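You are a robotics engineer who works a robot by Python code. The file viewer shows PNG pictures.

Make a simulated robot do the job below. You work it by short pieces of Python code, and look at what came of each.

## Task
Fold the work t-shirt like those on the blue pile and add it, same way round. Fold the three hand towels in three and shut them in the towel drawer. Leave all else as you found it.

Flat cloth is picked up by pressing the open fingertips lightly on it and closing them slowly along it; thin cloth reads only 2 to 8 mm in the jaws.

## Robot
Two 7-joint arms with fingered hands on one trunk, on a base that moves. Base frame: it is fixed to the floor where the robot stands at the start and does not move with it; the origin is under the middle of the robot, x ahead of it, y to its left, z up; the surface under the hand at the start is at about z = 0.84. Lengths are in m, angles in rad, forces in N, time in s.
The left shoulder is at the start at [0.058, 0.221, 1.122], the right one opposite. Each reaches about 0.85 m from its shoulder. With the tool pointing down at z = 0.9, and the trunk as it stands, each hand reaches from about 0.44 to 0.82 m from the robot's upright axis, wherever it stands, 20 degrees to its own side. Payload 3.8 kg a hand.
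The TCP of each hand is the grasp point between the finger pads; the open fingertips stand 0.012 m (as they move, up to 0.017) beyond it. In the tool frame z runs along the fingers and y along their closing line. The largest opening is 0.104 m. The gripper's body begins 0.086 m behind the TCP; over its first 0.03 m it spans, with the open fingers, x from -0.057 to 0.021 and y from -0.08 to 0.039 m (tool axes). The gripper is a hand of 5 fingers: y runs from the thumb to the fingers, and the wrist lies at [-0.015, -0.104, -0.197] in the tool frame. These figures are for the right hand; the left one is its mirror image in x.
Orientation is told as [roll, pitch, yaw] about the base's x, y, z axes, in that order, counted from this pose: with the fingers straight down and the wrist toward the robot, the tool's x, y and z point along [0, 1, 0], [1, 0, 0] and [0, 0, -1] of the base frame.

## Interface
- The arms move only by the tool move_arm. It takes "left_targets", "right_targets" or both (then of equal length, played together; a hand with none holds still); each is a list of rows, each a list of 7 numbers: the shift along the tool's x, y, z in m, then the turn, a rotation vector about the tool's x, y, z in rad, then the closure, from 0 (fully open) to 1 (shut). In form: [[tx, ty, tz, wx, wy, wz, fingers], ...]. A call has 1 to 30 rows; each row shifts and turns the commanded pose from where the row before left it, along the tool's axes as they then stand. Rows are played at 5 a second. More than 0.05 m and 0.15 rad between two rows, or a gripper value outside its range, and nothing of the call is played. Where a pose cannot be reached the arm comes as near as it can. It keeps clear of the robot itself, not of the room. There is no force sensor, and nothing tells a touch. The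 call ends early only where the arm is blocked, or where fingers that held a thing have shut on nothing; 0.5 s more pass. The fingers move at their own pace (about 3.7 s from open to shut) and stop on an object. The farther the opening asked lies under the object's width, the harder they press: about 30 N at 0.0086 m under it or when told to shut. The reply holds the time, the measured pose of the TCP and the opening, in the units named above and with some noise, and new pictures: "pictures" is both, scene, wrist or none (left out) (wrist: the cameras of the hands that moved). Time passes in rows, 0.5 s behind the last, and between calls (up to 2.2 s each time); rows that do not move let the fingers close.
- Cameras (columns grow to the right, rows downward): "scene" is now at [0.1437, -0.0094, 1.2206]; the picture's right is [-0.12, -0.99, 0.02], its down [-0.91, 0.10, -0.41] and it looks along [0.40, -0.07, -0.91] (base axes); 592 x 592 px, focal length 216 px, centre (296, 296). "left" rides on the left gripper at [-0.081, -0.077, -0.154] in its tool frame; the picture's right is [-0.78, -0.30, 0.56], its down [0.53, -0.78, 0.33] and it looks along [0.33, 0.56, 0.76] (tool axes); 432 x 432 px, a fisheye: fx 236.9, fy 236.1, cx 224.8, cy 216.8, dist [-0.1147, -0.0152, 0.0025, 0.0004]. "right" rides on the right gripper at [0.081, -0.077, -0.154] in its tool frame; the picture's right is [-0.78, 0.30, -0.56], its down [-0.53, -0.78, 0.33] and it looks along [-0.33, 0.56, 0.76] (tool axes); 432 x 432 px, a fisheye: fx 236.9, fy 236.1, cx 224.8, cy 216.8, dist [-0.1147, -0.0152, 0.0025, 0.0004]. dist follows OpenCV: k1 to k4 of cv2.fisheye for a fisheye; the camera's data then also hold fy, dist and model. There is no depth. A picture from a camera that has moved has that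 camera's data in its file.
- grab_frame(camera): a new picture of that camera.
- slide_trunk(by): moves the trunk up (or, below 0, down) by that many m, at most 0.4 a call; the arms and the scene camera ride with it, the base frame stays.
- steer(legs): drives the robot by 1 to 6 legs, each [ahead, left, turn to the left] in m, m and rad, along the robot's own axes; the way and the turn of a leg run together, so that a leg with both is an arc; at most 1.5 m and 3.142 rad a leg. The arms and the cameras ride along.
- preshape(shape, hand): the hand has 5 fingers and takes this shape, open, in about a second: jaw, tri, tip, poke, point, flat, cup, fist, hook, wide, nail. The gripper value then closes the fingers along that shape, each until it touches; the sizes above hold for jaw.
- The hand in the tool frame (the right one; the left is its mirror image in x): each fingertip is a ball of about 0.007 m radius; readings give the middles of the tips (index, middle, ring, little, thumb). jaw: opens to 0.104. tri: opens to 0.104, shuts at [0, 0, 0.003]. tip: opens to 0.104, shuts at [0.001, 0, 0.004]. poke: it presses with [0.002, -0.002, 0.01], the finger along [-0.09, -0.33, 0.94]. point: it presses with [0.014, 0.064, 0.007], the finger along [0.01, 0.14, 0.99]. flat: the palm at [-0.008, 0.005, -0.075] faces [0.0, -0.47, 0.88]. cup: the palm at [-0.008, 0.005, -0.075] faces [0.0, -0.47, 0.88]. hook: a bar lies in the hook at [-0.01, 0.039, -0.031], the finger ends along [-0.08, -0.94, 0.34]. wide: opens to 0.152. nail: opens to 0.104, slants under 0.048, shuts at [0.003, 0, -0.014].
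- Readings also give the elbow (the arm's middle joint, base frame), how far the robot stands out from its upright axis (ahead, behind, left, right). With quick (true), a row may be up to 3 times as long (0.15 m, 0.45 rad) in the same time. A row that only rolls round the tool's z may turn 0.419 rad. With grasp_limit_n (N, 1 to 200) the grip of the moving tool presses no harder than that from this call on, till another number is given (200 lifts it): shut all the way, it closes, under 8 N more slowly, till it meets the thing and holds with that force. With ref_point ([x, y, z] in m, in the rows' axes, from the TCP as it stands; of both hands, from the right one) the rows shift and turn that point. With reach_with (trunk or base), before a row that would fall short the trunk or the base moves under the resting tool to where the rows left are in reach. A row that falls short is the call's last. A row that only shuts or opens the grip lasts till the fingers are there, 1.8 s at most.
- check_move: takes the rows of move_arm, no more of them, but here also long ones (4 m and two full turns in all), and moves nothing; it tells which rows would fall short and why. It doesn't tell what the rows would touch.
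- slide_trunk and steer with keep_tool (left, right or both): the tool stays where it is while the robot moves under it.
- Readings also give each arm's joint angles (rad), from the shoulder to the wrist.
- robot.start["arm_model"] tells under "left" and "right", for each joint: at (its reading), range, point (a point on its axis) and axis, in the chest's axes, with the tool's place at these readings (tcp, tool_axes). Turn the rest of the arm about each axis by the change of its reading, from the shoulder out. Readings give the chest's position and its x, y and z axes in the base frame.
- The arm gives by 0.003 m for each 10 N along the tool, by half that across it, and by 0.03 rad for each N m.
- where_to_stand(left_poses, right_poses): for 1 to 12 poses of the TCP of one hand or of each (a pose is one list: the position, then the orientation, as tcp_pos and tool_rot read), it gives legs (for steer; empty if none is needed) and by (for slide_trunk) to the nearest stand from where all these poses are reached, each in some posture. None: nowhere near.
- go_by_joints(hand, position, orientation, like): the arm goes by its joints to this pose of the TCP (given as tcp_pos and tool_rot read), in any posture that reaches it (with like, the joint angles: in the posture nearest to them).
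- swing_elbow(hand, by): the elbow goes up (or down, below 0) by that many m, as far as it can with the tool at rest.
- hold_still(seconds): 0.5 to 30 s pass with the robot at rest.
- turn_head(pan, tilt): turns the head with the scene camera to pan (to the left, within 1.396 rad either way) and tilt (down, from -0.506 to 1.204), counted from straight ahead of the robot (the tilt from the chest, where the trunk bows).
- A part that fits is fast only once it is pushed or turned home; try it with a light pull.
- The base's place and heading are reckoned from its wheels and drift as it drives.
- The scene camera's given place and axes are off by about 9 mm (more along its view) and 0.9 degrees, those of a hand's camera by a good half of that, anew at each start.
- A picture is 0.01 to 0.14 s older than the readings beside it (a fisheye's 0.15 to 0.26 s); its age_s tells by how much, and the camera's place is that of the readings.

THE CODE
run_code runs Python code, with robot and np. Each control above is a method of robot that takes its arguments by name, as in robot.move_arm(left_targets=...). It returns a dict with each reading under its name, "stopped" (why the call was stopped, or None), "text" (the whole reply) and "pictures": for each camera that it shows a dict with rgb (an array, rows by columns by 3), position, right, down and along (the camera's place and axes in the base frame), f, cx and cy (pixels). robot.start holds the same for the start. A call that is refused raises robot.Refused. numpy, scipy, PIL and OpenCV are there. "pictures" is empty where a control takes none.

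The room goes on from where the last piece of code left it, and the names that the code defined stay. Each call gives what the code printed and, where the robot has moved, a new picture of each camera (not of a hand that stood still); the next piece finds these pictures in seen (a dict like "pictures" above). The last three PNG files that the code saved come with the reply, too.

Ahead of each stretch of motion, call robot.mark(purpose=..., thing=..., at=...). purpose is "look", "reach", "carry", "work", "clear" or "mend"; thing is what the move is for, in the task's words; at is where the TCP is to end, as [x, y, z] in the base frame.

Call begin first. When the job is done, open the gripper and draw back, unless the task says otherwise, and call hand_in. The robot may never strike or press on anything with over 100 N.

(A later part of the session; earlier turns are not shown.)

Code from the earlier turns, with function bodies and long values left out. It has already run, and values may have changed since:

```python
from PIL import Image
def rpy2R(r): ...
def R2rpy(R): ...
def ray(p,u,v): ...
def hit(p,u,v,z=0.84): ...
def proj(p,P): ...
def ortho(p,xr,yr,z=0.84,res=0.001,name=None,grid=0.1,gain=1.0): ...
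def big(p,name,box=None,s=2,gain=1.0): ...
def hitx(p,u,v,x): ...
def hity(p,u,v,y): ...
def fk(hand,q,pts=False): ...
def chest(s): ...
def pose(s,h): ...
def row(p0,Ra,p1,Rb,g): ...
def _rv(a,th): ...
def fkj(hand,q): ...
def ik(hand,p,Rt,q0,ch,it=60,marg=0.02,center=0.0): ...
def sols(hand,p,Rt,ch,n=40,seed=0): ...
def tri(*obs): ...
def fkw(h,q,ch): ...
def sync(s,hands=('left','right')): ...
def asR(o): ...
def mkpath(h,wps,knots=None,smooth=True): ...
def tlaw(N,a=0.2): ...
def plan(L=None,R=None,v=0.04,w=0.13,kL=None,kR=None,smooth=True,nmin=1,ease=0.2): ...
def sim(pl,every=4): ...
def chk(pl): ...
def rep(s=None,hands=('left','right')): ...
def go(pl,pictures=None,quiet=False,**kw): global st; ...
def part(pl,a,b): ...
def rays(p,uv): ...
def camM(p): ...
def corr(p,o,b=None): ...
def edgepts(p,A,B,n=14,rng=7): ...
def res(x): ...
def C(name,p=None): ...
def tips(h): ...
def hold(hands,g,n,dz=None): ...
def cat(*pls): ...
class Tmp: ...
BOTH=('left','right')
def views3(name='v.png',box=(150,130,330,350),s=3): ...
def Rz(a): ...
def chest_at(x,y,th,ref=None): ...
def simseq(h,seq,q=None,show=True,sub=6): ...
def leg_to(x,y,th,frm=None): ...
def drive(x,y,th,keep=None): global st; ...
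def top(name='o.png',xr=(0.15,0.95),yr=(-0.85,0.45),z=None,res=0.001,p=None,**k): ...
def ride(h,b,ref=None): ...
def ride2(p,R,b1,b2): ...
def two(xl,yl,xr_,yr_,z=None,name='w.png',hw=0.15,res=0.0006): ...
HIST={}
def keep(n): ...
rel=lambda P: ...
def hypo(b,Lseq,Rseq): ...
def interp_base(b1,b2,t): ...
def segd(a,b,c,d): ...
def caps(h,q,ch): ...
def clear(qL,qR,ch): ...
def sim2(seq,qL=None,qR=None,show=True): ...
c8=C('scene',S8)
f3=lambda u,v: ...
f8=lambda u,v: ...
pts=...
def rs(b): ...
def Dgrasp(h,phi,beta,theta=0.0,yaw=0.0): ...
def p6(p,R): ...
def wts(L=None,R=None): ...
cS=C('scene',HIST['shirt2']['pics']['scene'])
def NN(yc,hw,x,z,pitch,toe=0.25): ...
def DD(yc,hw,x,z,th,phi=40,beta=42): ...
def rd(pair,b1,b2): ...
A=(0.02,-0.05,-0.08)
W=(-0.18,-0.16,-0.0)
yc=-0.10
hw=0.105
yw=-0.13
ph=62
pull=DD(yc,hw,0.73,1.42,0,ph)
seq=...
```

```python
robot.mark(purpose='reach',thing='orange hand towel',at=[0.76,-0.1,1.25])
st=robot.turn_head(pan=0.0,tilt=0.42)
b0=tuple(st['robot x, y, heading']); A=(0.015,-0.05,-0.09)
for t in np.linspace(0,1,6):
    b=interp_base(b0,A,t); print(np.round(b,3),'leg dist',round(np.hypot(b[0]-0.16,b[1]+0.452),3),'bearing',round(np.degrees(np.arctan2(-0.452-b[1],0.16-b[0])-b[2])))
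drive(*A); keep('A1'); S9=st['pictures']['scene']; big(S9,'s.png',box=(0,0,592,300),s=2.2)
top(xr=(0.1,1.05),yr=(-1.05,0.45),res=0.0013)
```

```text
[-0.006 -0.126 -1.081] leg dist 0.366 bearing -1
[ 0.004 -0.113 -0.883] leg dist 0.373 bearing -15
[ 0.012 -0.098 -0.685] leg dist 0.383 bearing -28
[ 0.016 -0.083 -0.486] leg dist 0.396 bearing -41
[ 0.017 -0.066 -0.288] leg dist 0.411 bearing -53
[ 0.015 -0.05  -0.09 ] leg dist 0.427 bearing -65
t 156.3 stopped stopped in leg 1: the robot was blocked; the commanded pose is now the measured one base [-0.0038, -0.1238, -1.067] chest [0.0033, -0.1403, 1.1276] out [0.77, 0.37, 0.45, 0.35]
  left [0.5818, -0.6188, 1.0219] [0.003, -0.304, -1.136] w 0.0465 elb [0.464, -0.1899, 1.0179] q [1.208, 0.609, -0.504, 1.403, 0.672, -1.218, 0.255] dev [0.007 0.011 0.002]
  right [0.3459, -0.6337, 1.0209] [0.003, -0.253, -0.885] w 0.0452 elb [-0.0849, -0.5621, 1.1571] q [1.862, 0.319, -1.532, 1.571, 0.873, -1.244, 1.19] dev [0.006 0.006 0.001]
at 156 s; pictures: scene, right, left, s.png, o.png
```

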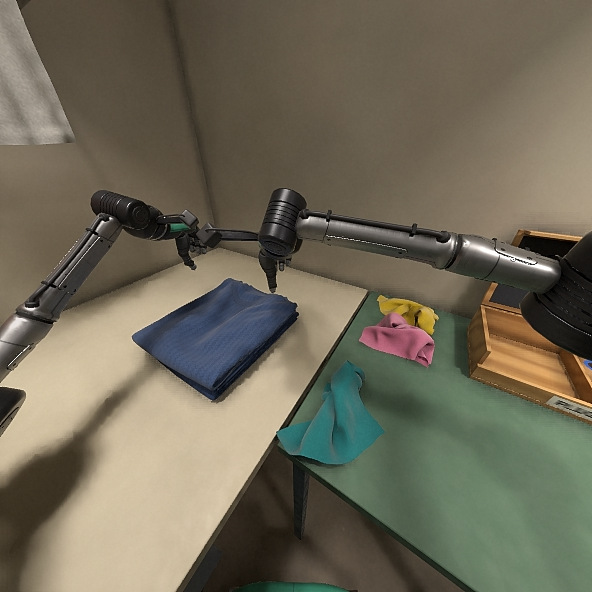

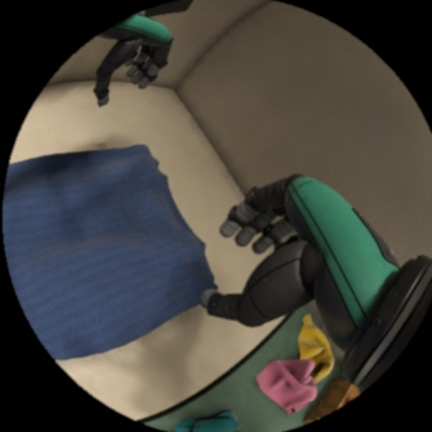

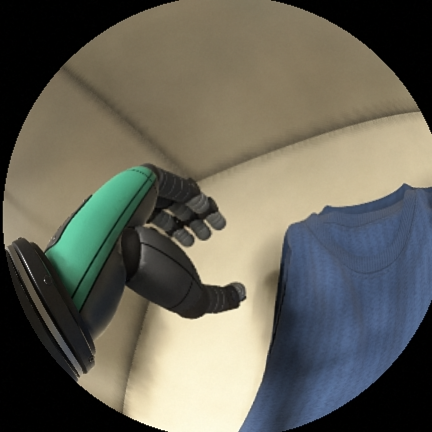

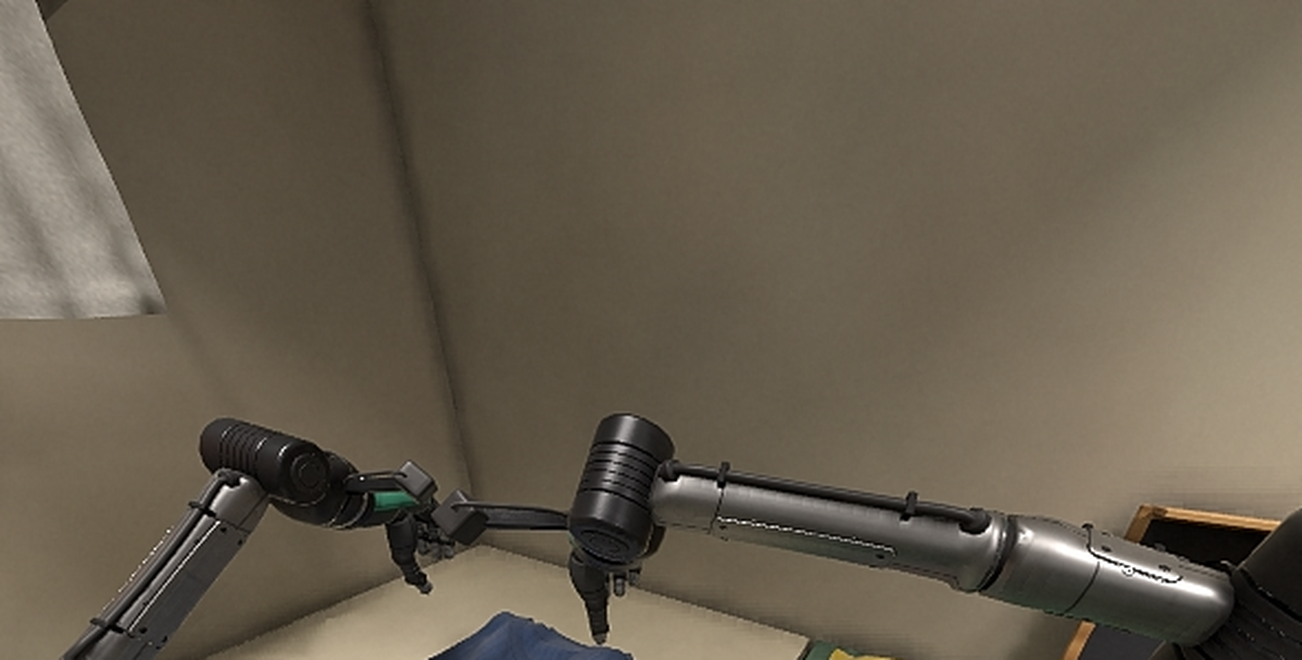

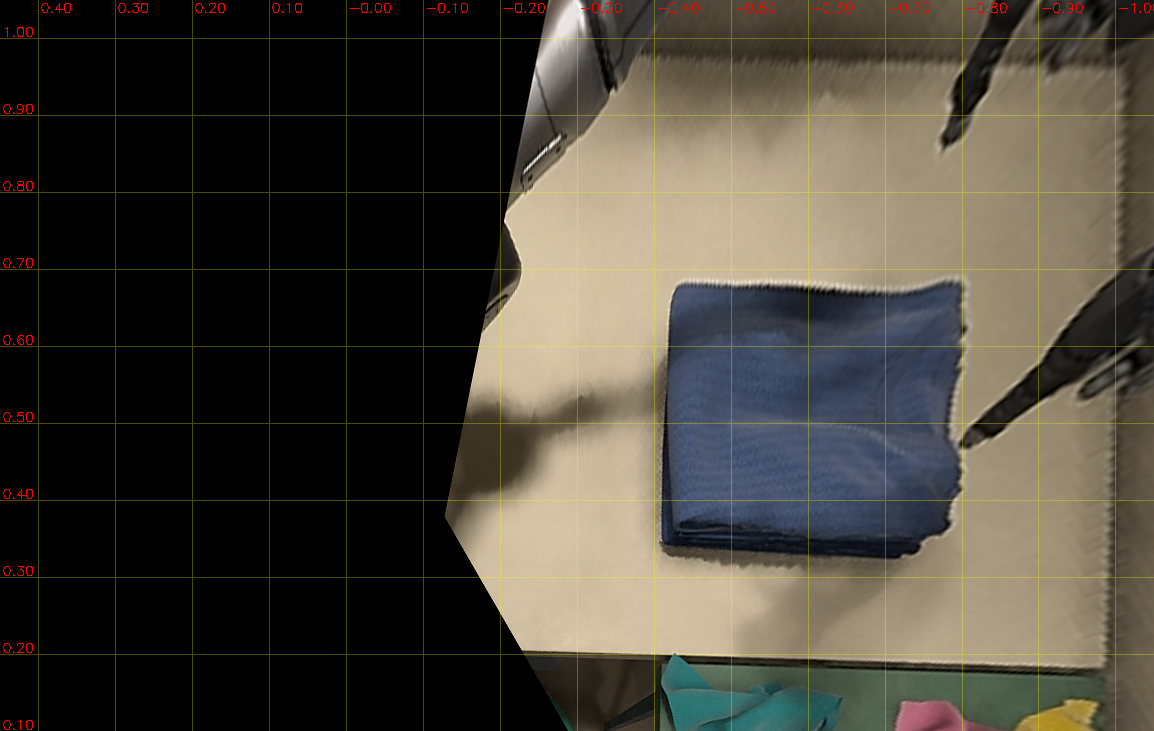

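```python
robot.mark(purpose='mend',thing='base blocked near the table',at=st['right_tcp_pos'])
st=robot.turn_head(pan=0.5,tilt=1.15); S10=st['pictures']['scene']; big(S10,'s.png',box=(100,180,480,480),s=3.2,gain=1.8); rep()
```

```text
t 157.8 stopped None base [-0.0038, -0.1238, -1.067] chest [0.0034, -0.1403, 1.1276] out [0.77, 0.37, 0.45, 0.35]
  left [0.5818, -0.6188, 1.0219] [0.003, -0.304, -1.136] w 0.0465 elb [0.464, -0.1899, 1.0179] q [1.21, 0.609, -0.504, 1.403, 0.672, -1.218, 0.255] dev [0. 0. 0.]
  right [0.3459, -0.6337, 1.0209] [0.003, -0.253, -0.885] w 0.0452 elb [-0.0849, -0.5621, 1.1571] q [1.862, 0.319, -1.532, 1.571, 0.873, -1.244, 1.19] dev [0. 0. 0.]
at 158 s; pictures: scene, s.png
```

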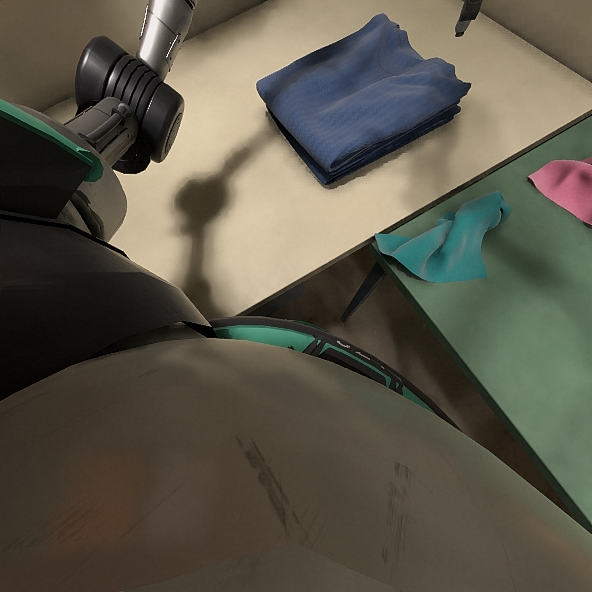

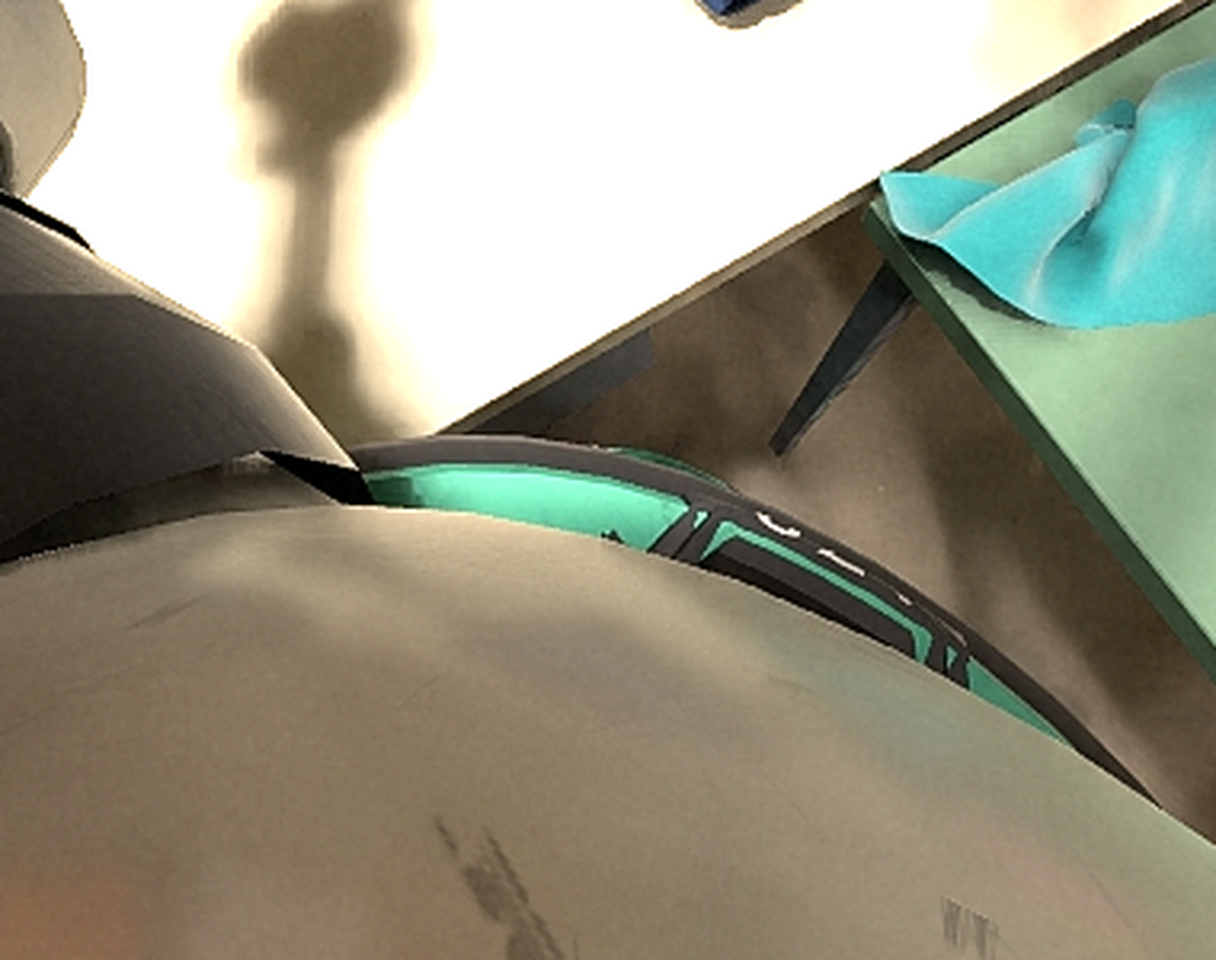

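```python
def drive_via(ps,keep=None):
    global st
    b=tuple(st['robot x, y, heading']); legs=[]
    for p in ps: legs.append(leg_to(*p,frm=b)); b=p
    kw={'keep_tool':keep} if keep else {}
    st=robot.steer(legs=legs,**kw); rep(); sync(st); return not st['stopped']
st=robot.turn_head(pan=0.0,tilt=0.42)
robot.mark(purpose='reach',thing='orange hand towel',at=[0.76,-0.1,1.25])
drive_via([(-0.075,-0.10,-0.95),(-0.07,-0.07,-0.15),(-0.005,-0.06,-0.07)]); keep('A1'); S9=st['pictures']['scene']; big(S9,'s.png',box=(0,0,592,300),s=2.2)
top(xr=(0.1,1.05),yr=(-1.05,0.45),res=0.0013)
```

```text
t 163.7 stopped None base [-0.0045, -0.0586, -0.054] chest [0.0154, -0.0604, 1.1276] out [0.77, 0.35, 0.45, 0.35]
  left [0.7285, 0.1717, 1.0191] [0.0, -0.301, -0.129] w 0.0465 elb [0.3009, 0.2998, 1.017] q [1.208, 0.609, -0.504, 1.403, 0.672, -1.218, 0.255] dev [ 0.147  0.79  -0.003]
  right [0.6149, -0.0353, 1.019] [0.001, -0.249, 0.122] w 0.0452 elb [0.321, -0.3629, 1.1572] q [1.862, 0.319, -1.531, 1.571, 0.873, -1.244, 1.19] dev [ 0.269  0.598 -0.002]
at 164 s; pictures: scene, right, left, s.png, o.png
```

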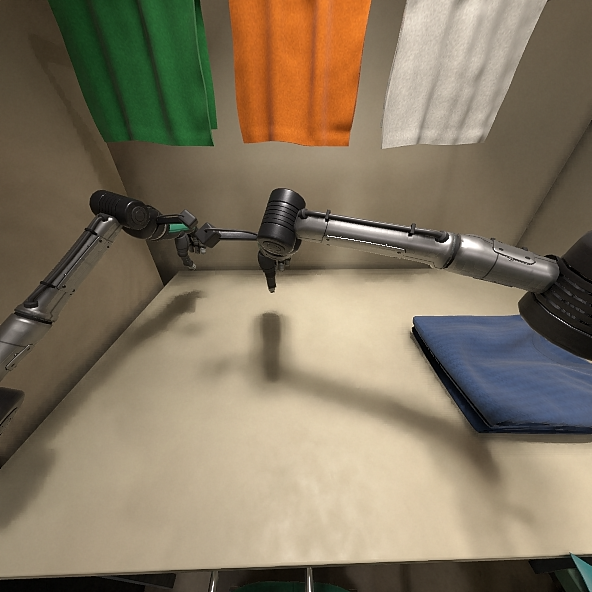

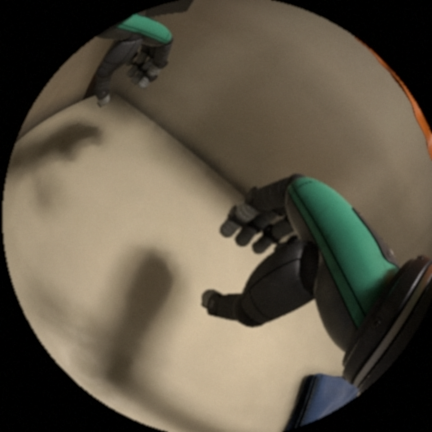

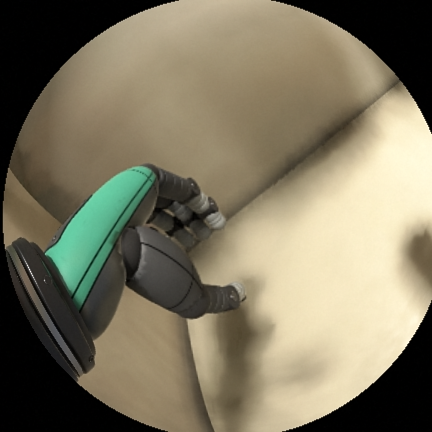

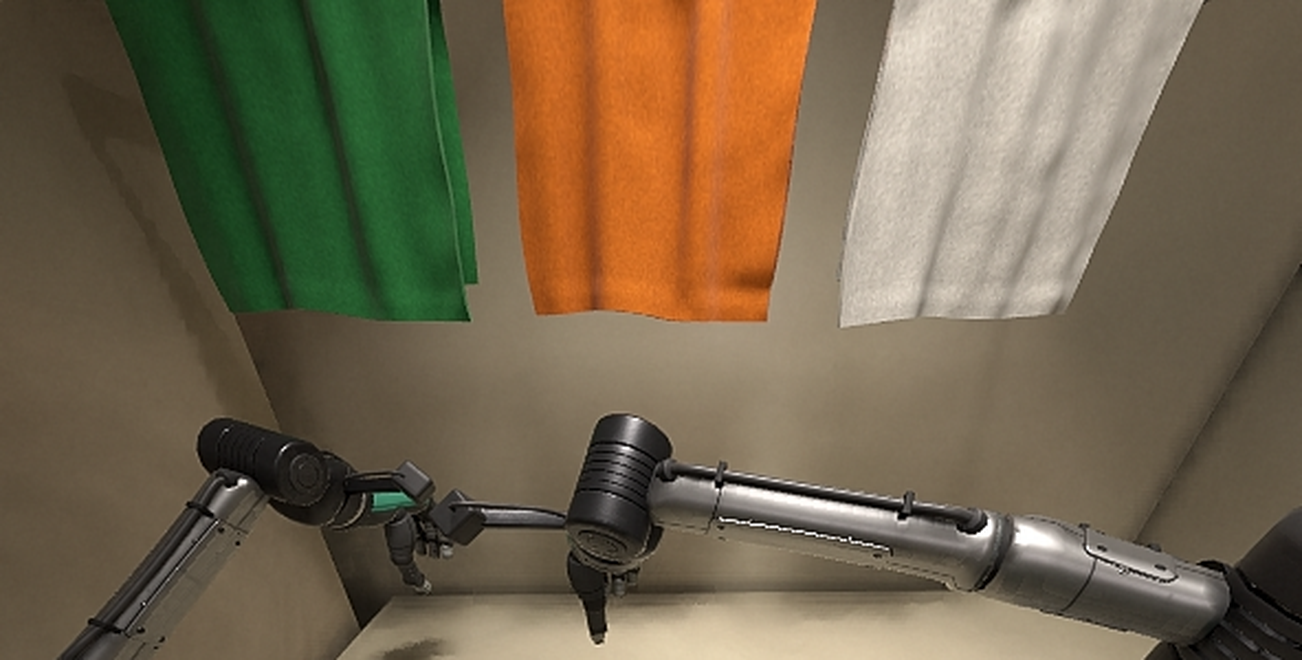

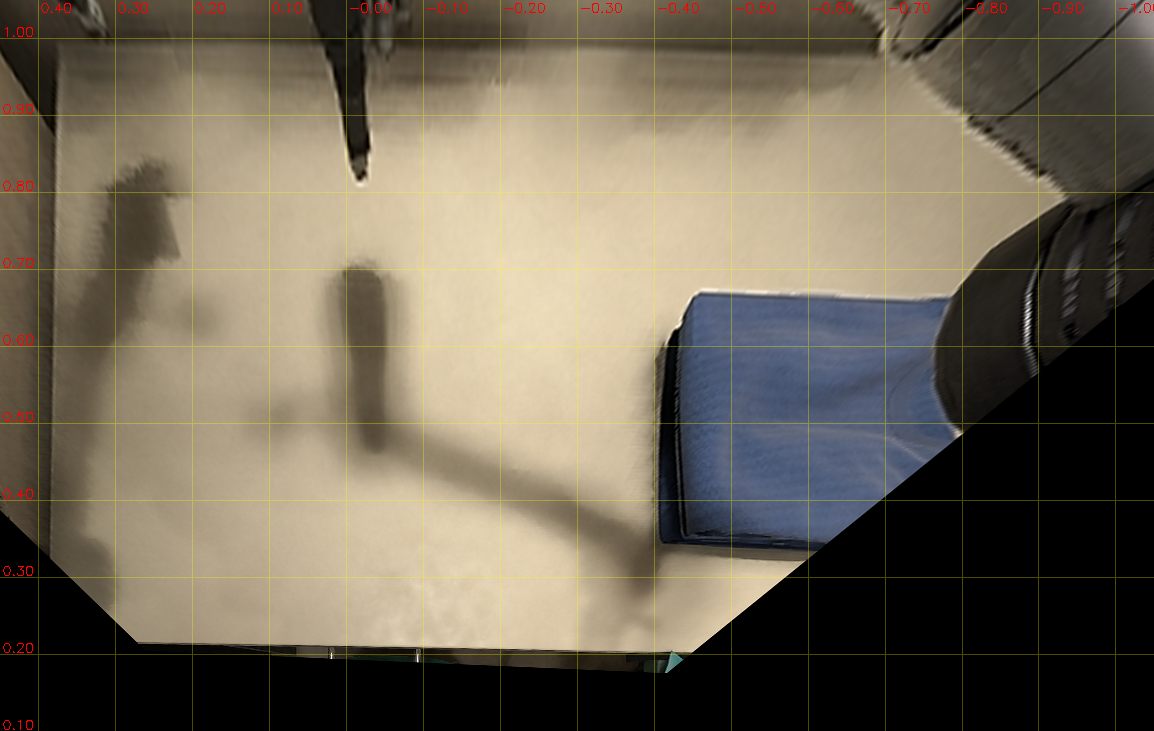

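```python
c9=C('scene',S9)
p9={'g bl':(231,313),'g br':(470,321),'g back br':(478,283),'o bl':(537,314),'o br':(767,321),'w bl':(841,327),'w br':(1068,311)}
for k,b in p9.items(): print(k,hitx(c9,*f8(*b),0.80),tri((c9,*f8(*b)),(c8,*f8(*pts[k][1]))))
yc=-0.10
def both(*pairs,g=None,**k):
    L=[(a[0],a[1],g[i] if isinstance(g,(list,tuple)) else g) for i,(a,b) in enumerate(pairs)]; R=[(b[0],b[1],g[i] if isinstance(g,(list,tuple)) else g) for i,(a,b) in enumerate(pairs)]
    if 'kn' in k: k['kL']=k['kR']=k.pop('kn')
    return plan(L=L,R=R,**k)
pl=both(DD(yc,0.19,0.68,1.11,25,phi=125),DD(yc,0.15,0.70,1.225,0,phi=64),g=0.45,kn=[0.52,1],v=0.04,w=0.145)
sim(pl,4); chk(pl)
```

```text
g bl [0.8   0.335 1.274] (array([0.879, 0.386, 1.274]), np.float64(0.0013))
g br [0.8   0.091 1.268] (array([0.833, 0.1  , 1.266]), np.float64(0.0021))
g back br [0.8   0.077 1.3  ] (array([0.843, 0.087, 1.301]), np.float64(0.0016))
o bl [0.8   0.02  1.274] (array([0.818, 0.023, 1.274]), np.float64(0.0011))
o br [ 0.8   -0.227  1.269] (array([ 0.802, -0.228,  1.268]), np.float64(0.0009))
w bl [ 0.8   -0.31   1.264] (array([ 0.799, -0.31 ,  1.263]), np.float64(0.0012))
w br [ 0.8   -0.561  1.279] (array([ 0.778, -0.544,  1.277]), np.float64(0.0023))
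left 21 rows
  3 [0.706 0.143 1.042] q [ 1.19  0.57 -0.45  1.52  0.59 -1.36  0.61] elb [0.303 0.292 1.01 ] wr [0.551 0.182 1.198] 
  7 [0.685 0.109 1.08 ] q [ 1.14  0.5  -0.35  1.65  0.53 -1.48  1.02] elb [0.306 0.275 0.996] wr [0.521 0.166 1.221] 
  11 [0.68  0.084 1.123] q [ 1.08  0.4  -0.23  1.75  0.47 -1.46  1.36] elb [0.305 0.251 0.976] wr [0.498 0.16  1.227] 
  15 [0.685 0.063 1.172] q [ 0.98  0.24 -0.12  1.84  0.34 -1.27  1.69] elb [0.296 0.212 0.945] wr [0.482 0.149 1.21 ] 
  19 [0.698 0.051 1.22 ] q [ 0.91  0.02 -0.06  1.82  0.12 -0.93  1.97] elb [0.285 0.151 0.924] wr [0.488 0.117 1.181] 
  20 [0.7   0.05  1.225] q [ 0.9  -0.01 -0.06  1.81  0.09 -0.89  2.  ] elb [0.284 0.142 0.923] wr [0.491 0.112 1.178] 
right 21 rows
  3 [ 0.639 -0.147  1.042] q [ 1.83  0.61 -1.45  1.65  0.93 -1.19  1.27] elb [ 0.288 -0.441  1.146] wr [ 0.488 -0.186  1.203] 
  7 [ 0.667 -0.261  1.08 ] q [ 1.77  0.86 -1.32  1.61  1.07 -1.04  1.37] elb [ 0.242 -0.498  1.134] wr [ 0.504 -0.318  1.222] 
  11 [ 0.684 -0.29   1.123] q [ 1.7   0.94 -1.22  1.58  1.12 -0.89  1.63] elb [ 0.225 -0.513  1.124] wr [ 0.501 -0.367  1.227] 
  15 [ 0.695 -0.282  1.172] q [ 1.58  0.96 -1.11  1.65  0.92 -0.67  2.17] elb [ 0.218 -0.518  1.104] wr [ 0.492 -0.367  1.209] 
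  19 [ 0.7   -0.255  1.22 ] q [ 1.35  0.81 -0.88  1.71  0.33 -0.61  2.86] elb [ 0.238 -0.492  1.055] wr [ 0.49  -0.321  1.181] 
  20 [ 0.7   -0.25   1.225] q [ 1.31  0.78 -0.84  1.71  0.25 -0.62  2.92] elb [ 0.242 -0.484  1.046] wr [ 0.49  -0.312  1.178] 
CHECK: every row is in reach
at 164 s; pictures: scene
```

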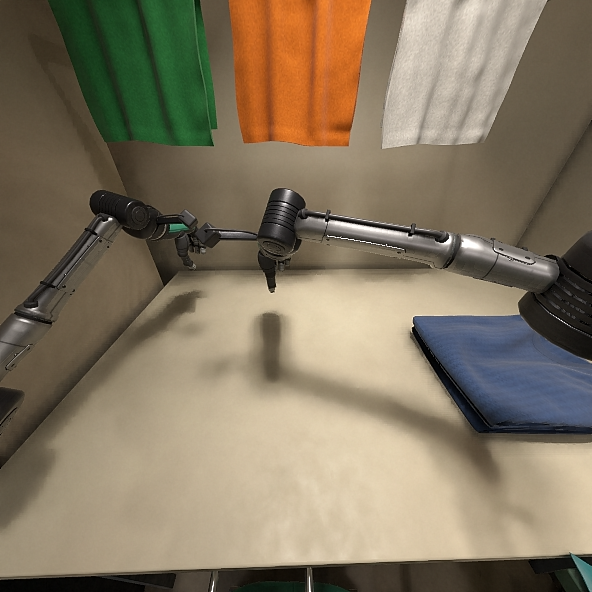

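```python
stT0=st
st=robot.slide_trunk(by=0.09); rep(); sync(st); print(st['chest axes'],st['trunk travel left (down, up)'])
pl=both(DD(yc,0.19,0.68,1.15,25,phi=125),DD(yc,0.15,0.71,1.235,0,phi=64),g=0.45,kn=[0.52,1],v=0.04,w=0.145)
sim(pl,4); chk(pl)
```

```text
t 165.4 stopped None base [-0.0048, -0.0586, -0.054] chest [-0.0134, -0.0591, 1.22] out [0.77, 0.35, 0.4, 0.34]
  left [0.7284, 0.1709, 1.1081] [0.0, -0.297, -0.129] w 0.0465 elb [0.2901, 0.2611, 1.1069] q [1.119, 0.443, -0.361, 1.241, 0.543, -1.211, 0.112] dev [-0.    -0.001  0.089]
  right [0.6136, -0.0361, 1.1083] [0.001, -0.249, 0.12] w 0.0452 elb [0.294, -0.316, 1.139] q [1.316, 0.143, -0.981, 1.452, 0.456, -1.429, 0.812] dev [-0.001 -0.001  0.089]
[[0.9957, -0.0564, -0.0738], [0.0566, 0.9984, -0.0002], [0.0736, -0.004, 0.9973]] [-0.291, 0.165]
left 21 rows
  3 [0.705 0.143 1.116] q [ 1.05  0.4  -0.31  1.39  0.44 -1.33  0.46] elb [0.286 0.252 1.088] wr [0.55  0.182 1.272] 
  7 [0.685 0.109 1.134] q [ 0.96  0.32 -0.2   1.55  0.36 -1.41  0.86] elb [0.277 0.231 1.062] wr [0.52  0.166 1.275] 
  11 [0.68  0.084 1.157] q [ 0.85  0.2  -0.09  1.67  0.3  -1.34  1.17] elb [0.264 0.202 1.034] wr [0.498 0.16  1.262] 
  15 [0.689 0.064 1.192] q [ 0.75  0.02  0.02  1.73  0.24 -1.1   1.44] elb [0.244 0.156 1.007] wr [0.486 0.149 1.23 ] 
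  19 [0.707 0.051 1.231] q [ 0.7  -0.18  0.1   1.67  0.18 -0.7   1.64] elb [0.229 0.099 1.002] wr [0.497 0.117 1.192] 
  20 [0.71  0.05  1.235] q [ 0.71 -0.21  0.11  1.65  0.17 -0.65  1.65] elb [0.228 0.092 1.003] wr [0.5   0.112 1.188] 
right 21 rows
  3 [ 0.637 -0.148  1.116] q [ 1.22  0.36 -0.8   1.55  0.52 -1.39  0.91] elb [ 0.272 -0.381  1.12 ] wr [ 0.486 -0.186  1.276] 
  7 [ 0.665 -0.262  1.134] q [ 1.11  0.52 -0.56  1.51  0.65 -1.27  1.03] elb [ 0.243 -0.428  1.105] wr [ 0.502 -0.318  1.276] 
  11 [ 0.685 -0.29   1.157] q [ 1.01  0.51 -0.38  1.48  0.69 -1.13  1.25] elb [ 0.231 -0.428  1.085] wr [ 0.502 -0.367  1.261] 
  15 [ 0.7   -0.282  1.192] q [ 0.88  0.4  -0.23  1.52  0.63 -0.9   1.55] elb [ 0.223 -0.402  1.05 ] wr [ 0.497 -0.367  1.229] 
  19 [ 0.709 -0.255  1.231] q [ 0.78  0.15 -0.11  1.54  0.43 -0.61  1.82] elb [ 0.221 -0.334  1.016] wr [ 0.499 -0.321  1.192] 
  20 [ 0.71  -0.25   1.235] q [ 0.77  0.11 -0.1   1.53  0.4  -0.57  1.85] elb [ 0.221 -0.323  1.014] wr [ 0.5   -0.312  1.188] 
CHECK: every row is in reach
at 165 s; pictures: scene, right, left
```

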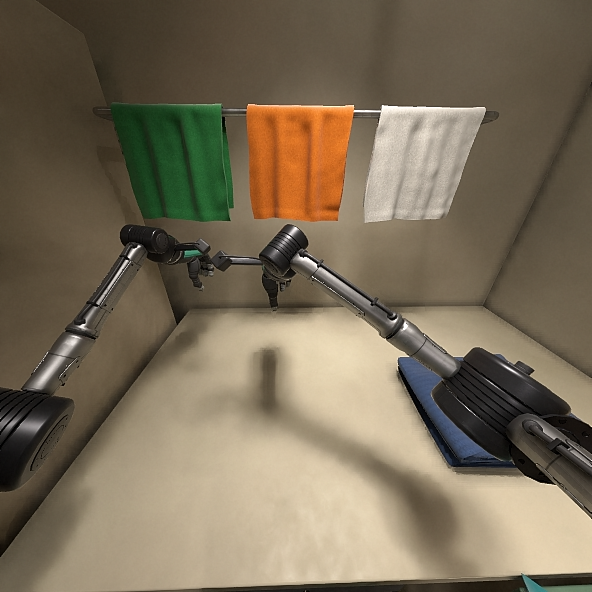

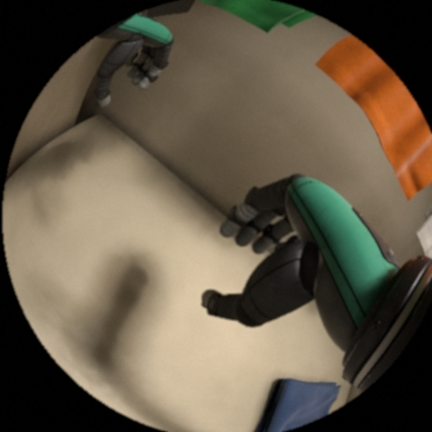

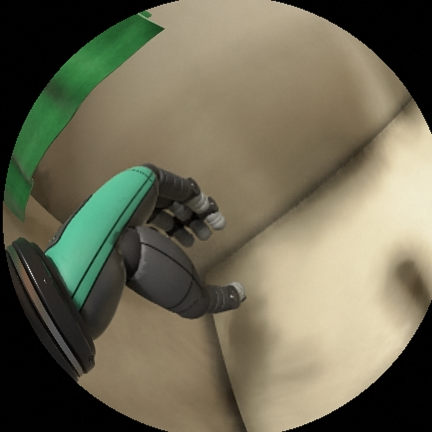

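```python
cs,cl,cr=C('scene'),C('left'),C('right'); TW=dict(seen)
print('o bl',tri((cs,254,218.5),(cr,316,63))); print('o br',tri((cs,338,220),(cr,410,198)))
print('g br',tri((cs,229.5,221),(cl,164,28),(cr,268,30))); print('g bl',tri((cs,144,218),(cl,24,222)))
for k,(u,v) in dict(otl=(247,104),otr=(354,105),gtl=(112,103),gtr=(221,104),wtl=(382,105),wtr=(485,107),wbl=(364,222),wbr=(445,218),rail_l=(93,112),rail_r=(498,117)).items(): print(k,hitx(cs,u,v,0.82))
robot.mark(purpose='reach',thing='orange hand towel, lower corners',at=[0.71,-0.25,1.235])
go(pl,pictures='both')
```

```text
o bl (array([0.755, 0.014, 1.273]), np.float64(0.0005))
o br (array([ 0.754, -0.215,  1.272]), np.float64(0.0037))
g br (array([0.755, 0.08 , 1.268]), np.float64(0.0021))
g bl (array([0.769, 0.313, 1.273]), np.float64(0.0002))
otl [0.82  0.016 1.527]
otr [ 0.82  -0.245  1.529]
gtl [0.82  0.333 1.524]
gtr [0.82  0.079 1.526]
wtl [ 0.82  -0.315  1.53 ]
wtr [ 0.82 -0.58  1.53]
wbl [ 0.82  -0.314  1.252]
wbr [ 0.82  -0.568  1.263]
rail_l [0.82  0.384 1.507]
rail_r [ 0.82  -0.623  1.51 ]
t 170.8 stopped None base [-0.0048, -0.0586, -0.054] chest [-0.0139, -0.0593, 1.2196] out [0.77, 0.35, 0.36, 0.34]
  left [0.7092, 0.0509, 1.2373] [-1.918, 0.295, 0.676] w 0.056 elb [0.239, 0.194, 1.0059] q [0.726, 0.178, -0.201, 1.653, 0.072, -0.611, 2.224] dev [-0.001  0.001  0.002]
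  right [0.7098, -0.2498, 1.2361] [1.918, 0.297, -0.684] w 0.0569 elb [0.2199, -0.3448, 1.019] q [0.787, 0.194, -0.18, 1.532, 0.36, -0.546, 1.991] dev [-0.     0.     0.001]
at 171 s; pictures: scene, right, left
```

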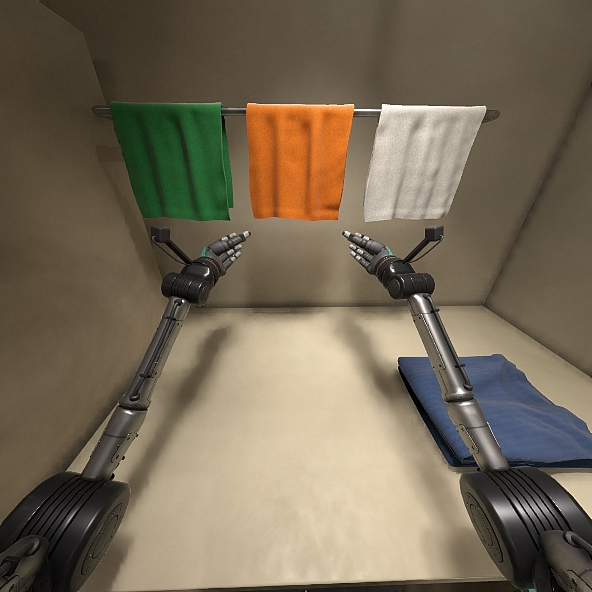

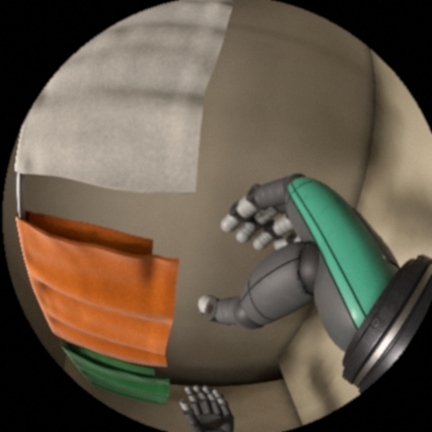

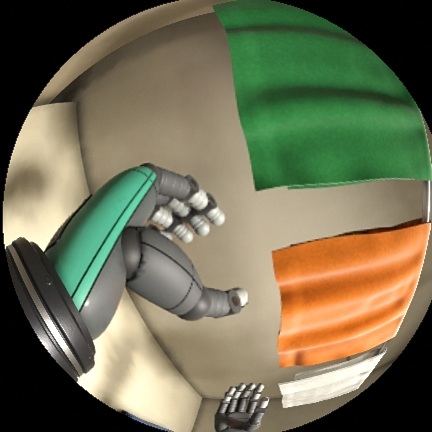

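```python
keep('pre_o'); cs,cl,cr=[C(n,st['pictures'][n]) for n in ('scene','left','right')]
print('o bl',tri((cs,254,218.5),(cl,272,251),(cr,166,367)),tri((cl,272,251),(cr,166,367)))
print('o br',tri((cs,338,220),(cl,279,368),(cr,179,259)),tri((cl,279,368),(cr,179,259)))
print('o tr',tri((cs,354,104),(cr,16,218))); print('o tl',tri((cs,247,103.5),(cl,431,224)))
print('w bl',tri((cs,364,222),(cr,196,192),(cl,280,384))); print('w br',tri((cs,445,218),(cl,284,408)))
print('g br',tri((cs,229.5,221),(cl,255,190),(cr,169,380))); print('g bl',tri((cs,144,218),(cr,167,404)))
print('o back br',hity(cr,152,240,-0.22), 'o back bl',hity(cl,291,244,0.012), 'g back br',tri((cs,233,208),(cl,288,187)))
big(st['pictures']['right'],'r.png',box=(0,160,260,420),s=4); big(st['pictures']['left'],'l.png',box=(172,160,432,420),s=4)
```

```text
o bl (array([0.764, 0.017, 1.275]), np.float64(0.0036)) (array([0.764, 0.019, 1.276]), np.float64(0.0008))
o br (array([ 0.754, -0.218,  1.27 ]), np.float64(0.0018)) (array([ 0.754, -0.22 ,  1.271]), np.float64(0.0))
o tr (array([ 0.753, -0.227,  1.513]), np.float64(0.0026))
o tl (array([0.754, 0.01 , 1.514]), np.float64(0.0028))
w bl (array([ 0.747, -0.29 ,  1.267]), np.float64(0.0043))
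w br (array([ 0.738, -0.509,  1.279]), np.float64(0.0031))
g br (array([0.766, 0.084, 1.268]), np.float64(0.0034))
g bl (array([0.772, 0.314, 1.273]), np.float64(0.001))
o back br [ 0.785 -0.22   1.302] o back bl [0.785 0.012 1.299] g back br (array([0.789, 0.076, 1.3  ]), np.float64(0.0042))
at 171 s; pictures: r.png, l.png
```

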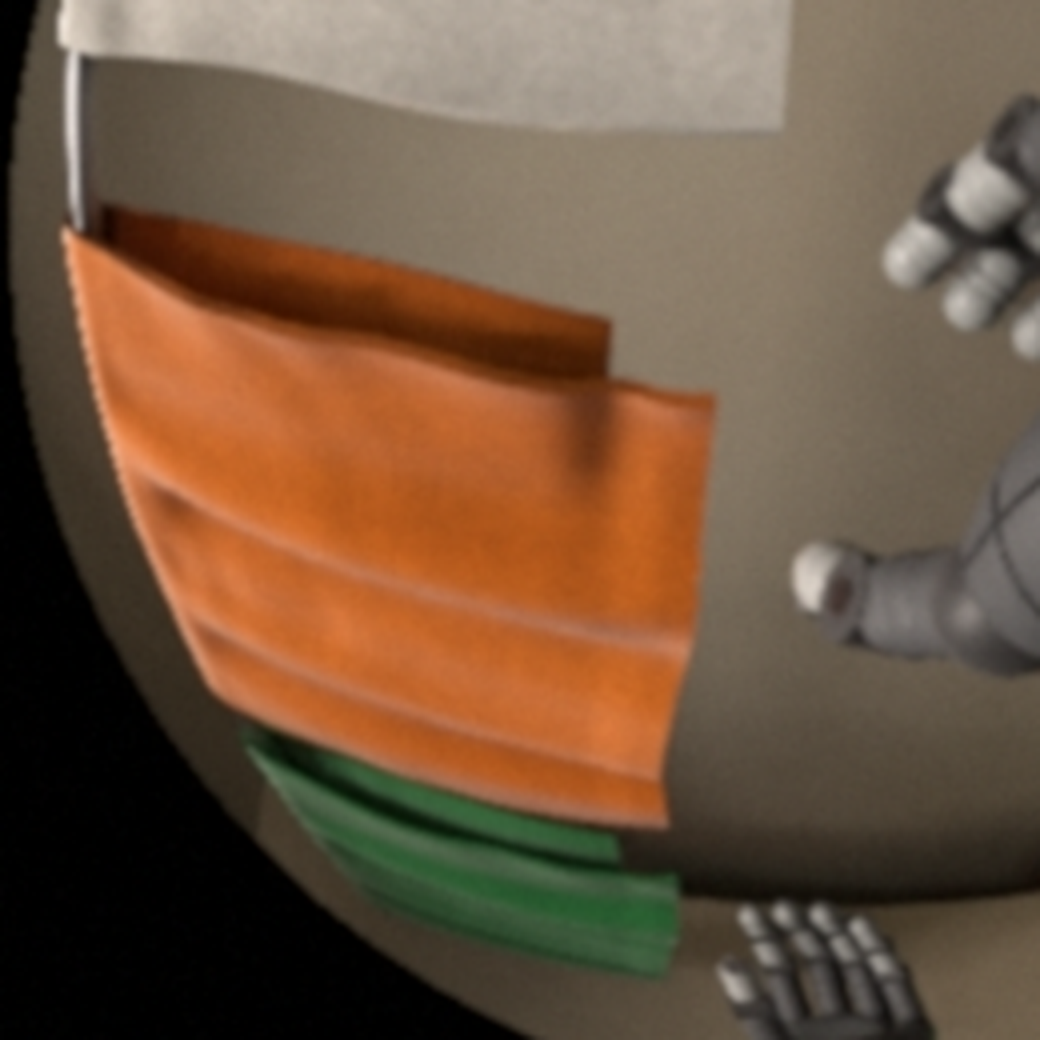

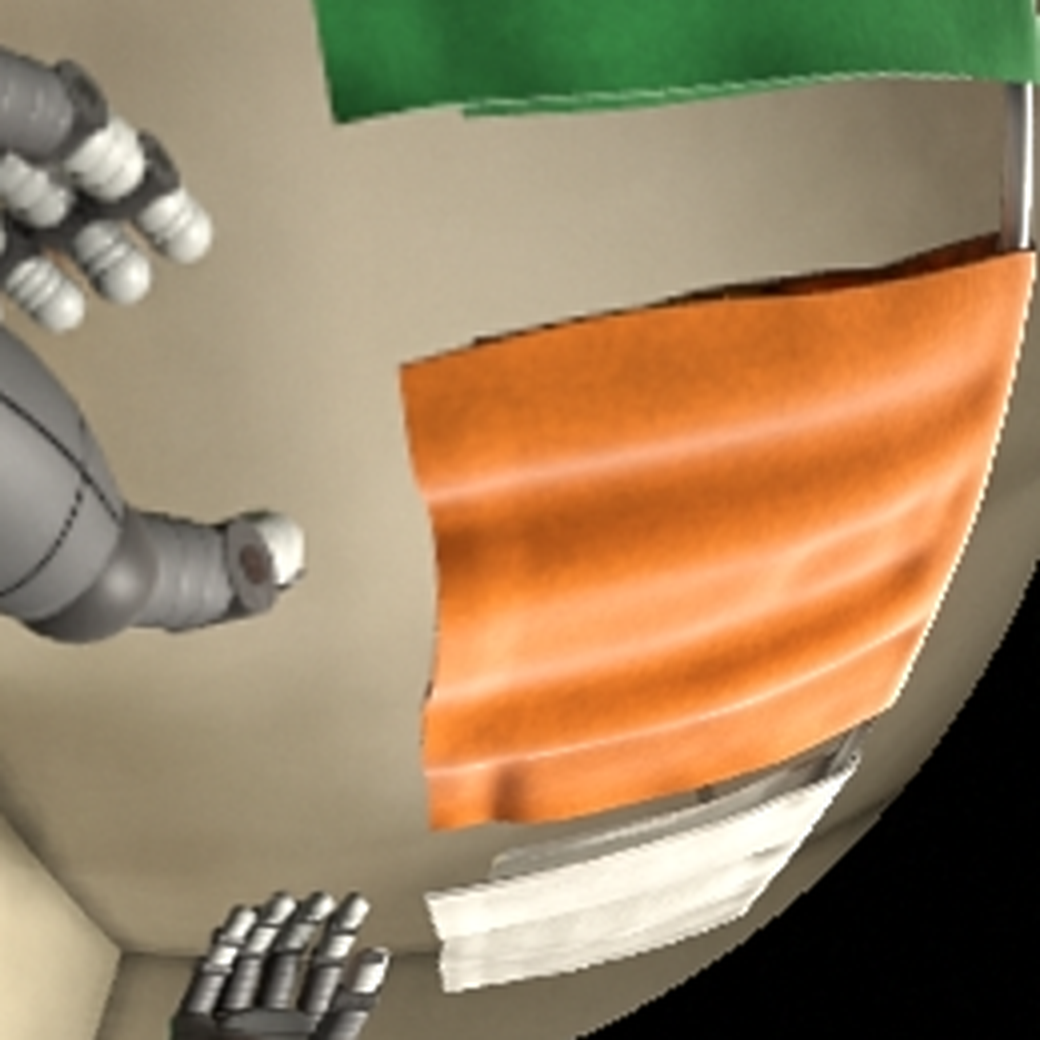

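```python
def grasp_pose(h,corner,phi=55,beta=42,yaw=0,inn=0.02,up=0.016):
    s=1 if h=='right' else -1
    return np.array(corner)+[0,s*inn,up],Dgrasp(h,phi,beta,0,yaw)
def back(pr,d): return pr[0]-pr[1][:,2]*d,pr[1]
gL=grasp_pose('left',[0.763,0.018,1.275]); gR=grasp_pose('right',[0.754,-0.219,1.270])
robot.mark(purpose='reach',thing='orange hand towel, lower corners',at=list(gR[0]))
pl=both((back(gL,0.042),back(gR,0.042)),(gL,gR),g=0.58,kn=[0.5,1],v=0.015,w=0.06)
if chk(pl): go(pl,pictures='both'); views3(box=(130,140,330,340),s=3)
```

```text
CHECK: every row is in reach
t 173.1 stopped None base [-0.0048, -0.0586, -0.054] chest [-0.0136, -0.0592, 1.2192] out [0.8, 0.35, 0.36, 0.34]
  left [0.7621, -0.0015, 1.2936] [-2.049, 0.391, 0.636] w 0.043 elb [0.2871, 0.141, 1.062] q [0.993, 0.009, -0.239, 1.328, -0.108, -0.562, 2.45] dev [-0.001  0.001  0.003]
  right [0.7542, -0.1979, 1.2868] [2.051, 0.389, -0.633] w 0.0439 elb [0.265, -0.3198, 1.07] q [1.025, 0.113, -0.325, 1.286, 0.15, -0.49, 2.375] dev [0.    0.001 0.001]
at 173 s; pictures: scene, right, left, v.png
```

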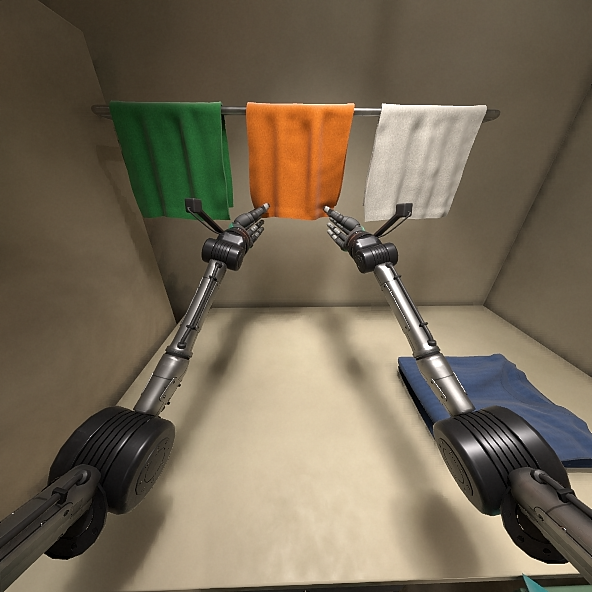

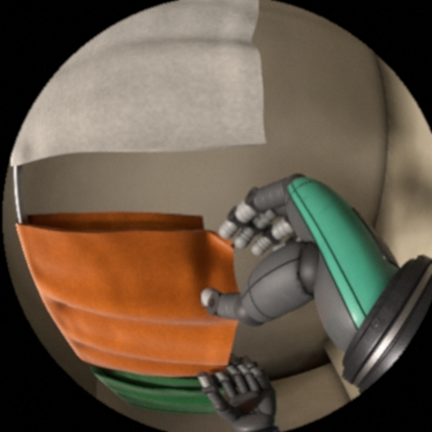

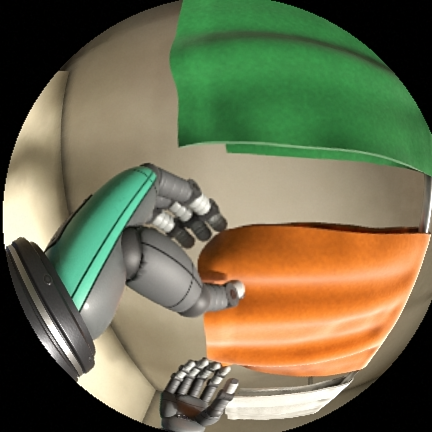

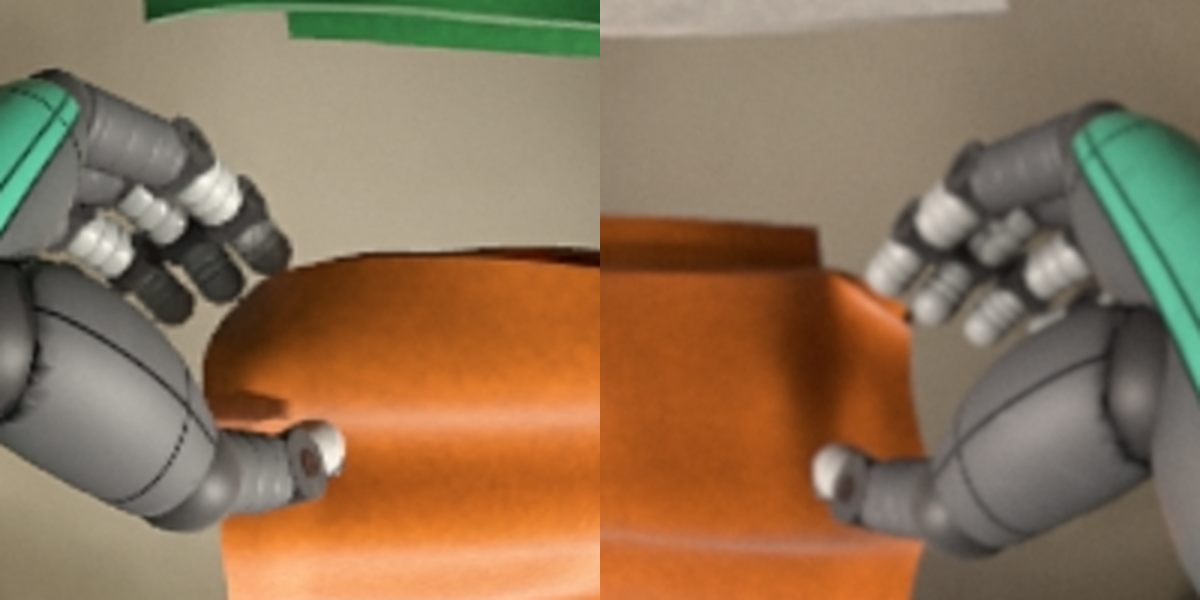

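```python
for h in BOTH:
    print(h,st[h+'_fingertips']); print(tips(h))
    ft=np.array(st[h+'_fingertips'])
    for p,R,g in pl[h][1]: print('   ',p,round(g,2),'index',p+R@ft[0],'mid',p+R@ft[1])
cs,cl,cr=[C(n,st['pictures'][n]) for n in ('scene','left','right')]
print('proj tips L',proj(cl,tips('left')),'R',proj(cr,tips('right')))
print('orig corner px',proj(cl,[0.763,0.018,1.275]),proj(cr,[0.754,-0.219,1.27]))
big(st['pictures']['scene'],'s.png',box=(225,180,365,250),s=9)
a=np.array(Image.fromarray(st['pictures']['left']['rgb']).crop((150,330,260,432)).resize((660,612),Image.LANCZOS)); b=np.array(Image.fromarray(st['pictures']['right']['rgb']).crop((170,330,280,432)).resize((660,612),Image.LANCZOS))
Image.fromarray(np.hstack([a,b])).save('v.png')
```

```text
left [[-0.0062, 0.0287, 0.0043], [0.0108, 0.029, 0.0036], [0.0286, 0.0296, 0.0001], [0.0417, 0.0315, -0.012], [0.0006, -0.0298, 0.0023]]
[[ 0.786  0.015  1.29 ]
 [ 0.786  0.006  1.275]
 [ 0.784 -0.002  1.259]
 [ 0.778 -0.001  1.242]
 [ 0.741 -0.02   1.305]]
    [0.713 0.046 1.241] 0.47 index [0.737 0.064 1.239] mid [0.737 0.056 1.224]
    [0.719 0.04  1.252] 0.5 index [0.743 0.057 1.249] mid [0.743 0.049 1.234]
    [0.725 0.033 1.262] 0.53 index [0.749 0.05  1.258] mid [0.749 0.041 1.244]
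    [0.732 0.027 1.27 ] 0.56 index [0.756 0.043 1.266] mid [0.756 0.034 1.251]
    [0.738 0.02  1.276] 0.58 index [0.762 0.037 1.272] mid [0.762 0.028 1.258]
    [0.745 0.014 1.282] 0.58 index [0.769 0.031 1.277] mid [0.769 0.021 1.263]
    [0.752 0.008 1.286] 0.58 index [0.776 0.024 1.282] mid [0.776 0.015 1.268]
    [0.759 0.001 1.29 ] 0.58 index [0.783 0.018 1.286] mid [0.783 0.009 1.271]
    [ 0.763 -0.002  1.291] 0.58 index [0.787 0.015 1.287] mid [0.787 0.006 1.273]
right [[0.0059, 0.0293, 0.0041], [-0.0105, 0.0288, 0.0029], [-0.0279, 0.0294, 0.001], [-0.0418, 0.0322, -0.0118], [0.0, -0.0297, 0.0028]]
[[ 0.779 -0.215  1.282]
 [ 0.778 -0.206  1.269]
 [ 0.777 -0.197  1.253]
 [ 0.77  -0.199  1.235]
 [ 0.734 -0.18   1.299]]
    [ 0.711 -0.247  1.24 ] 0.47 index [ 0.736 -0.264  1.238] mid [ 0.735 -0.257  1.223]
    [ 0.715 -0.24   1.25 ] 0.5 index [ 0.739 -0.258  1.246] mid [ 0.738 -0.25   1.232]
    [ 0.719 -0.234  1.258] 0.53 index [ 0.743 -0.251  1.254] mid [ 0.742 -0.243  1.24 ]
    [ 0.723 -0.228  1.265] 0.56 index [ 0.748 -0.245  1.26 ] mid [ 0.747 -0.236  1.247]
    [ 0.729 -0.221  1.271] 0.58 index [ 0.753 -0.238  1.266] mid [ 0.752 -0.229  1.253]
    [ 0.735 -0.215  1.276] 0.58 index [ 0.759 -0.232  1.272] mid [ 0.758 -0.223  1.258]
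    [ 0.742 -0.209  1.281] 0.58 index [ 0.766 -0.226  1.276] mid [ 0.765 -0.217  1.262]
    [ 0.75  -0.202  1.284] 0.58 index [ 0.774 -0.219  1.28 ] mid [ 0.773 -0.21   1.266]
    [ 0.754 -0.199  1.286] 0.58 index [ 0.779 -0.216  1.281] mid [ 0.777 -0.207  1.268]
proj tips L [[218.735 225.448]
 [203.453 234.955]
 [186.522 243.167]
 [167.215 245.   ]
 [232.959 290.48 ]] R [[228.586 228.444]
 [243.777 238.204]
 [259.616 246.627]
 [280.563 247.767]
 [212.723 294.699]]
orig corner px [[195.075 233.846]] [[250.221 236.372]]
at 173 s; pictures: s.png, v.png
```

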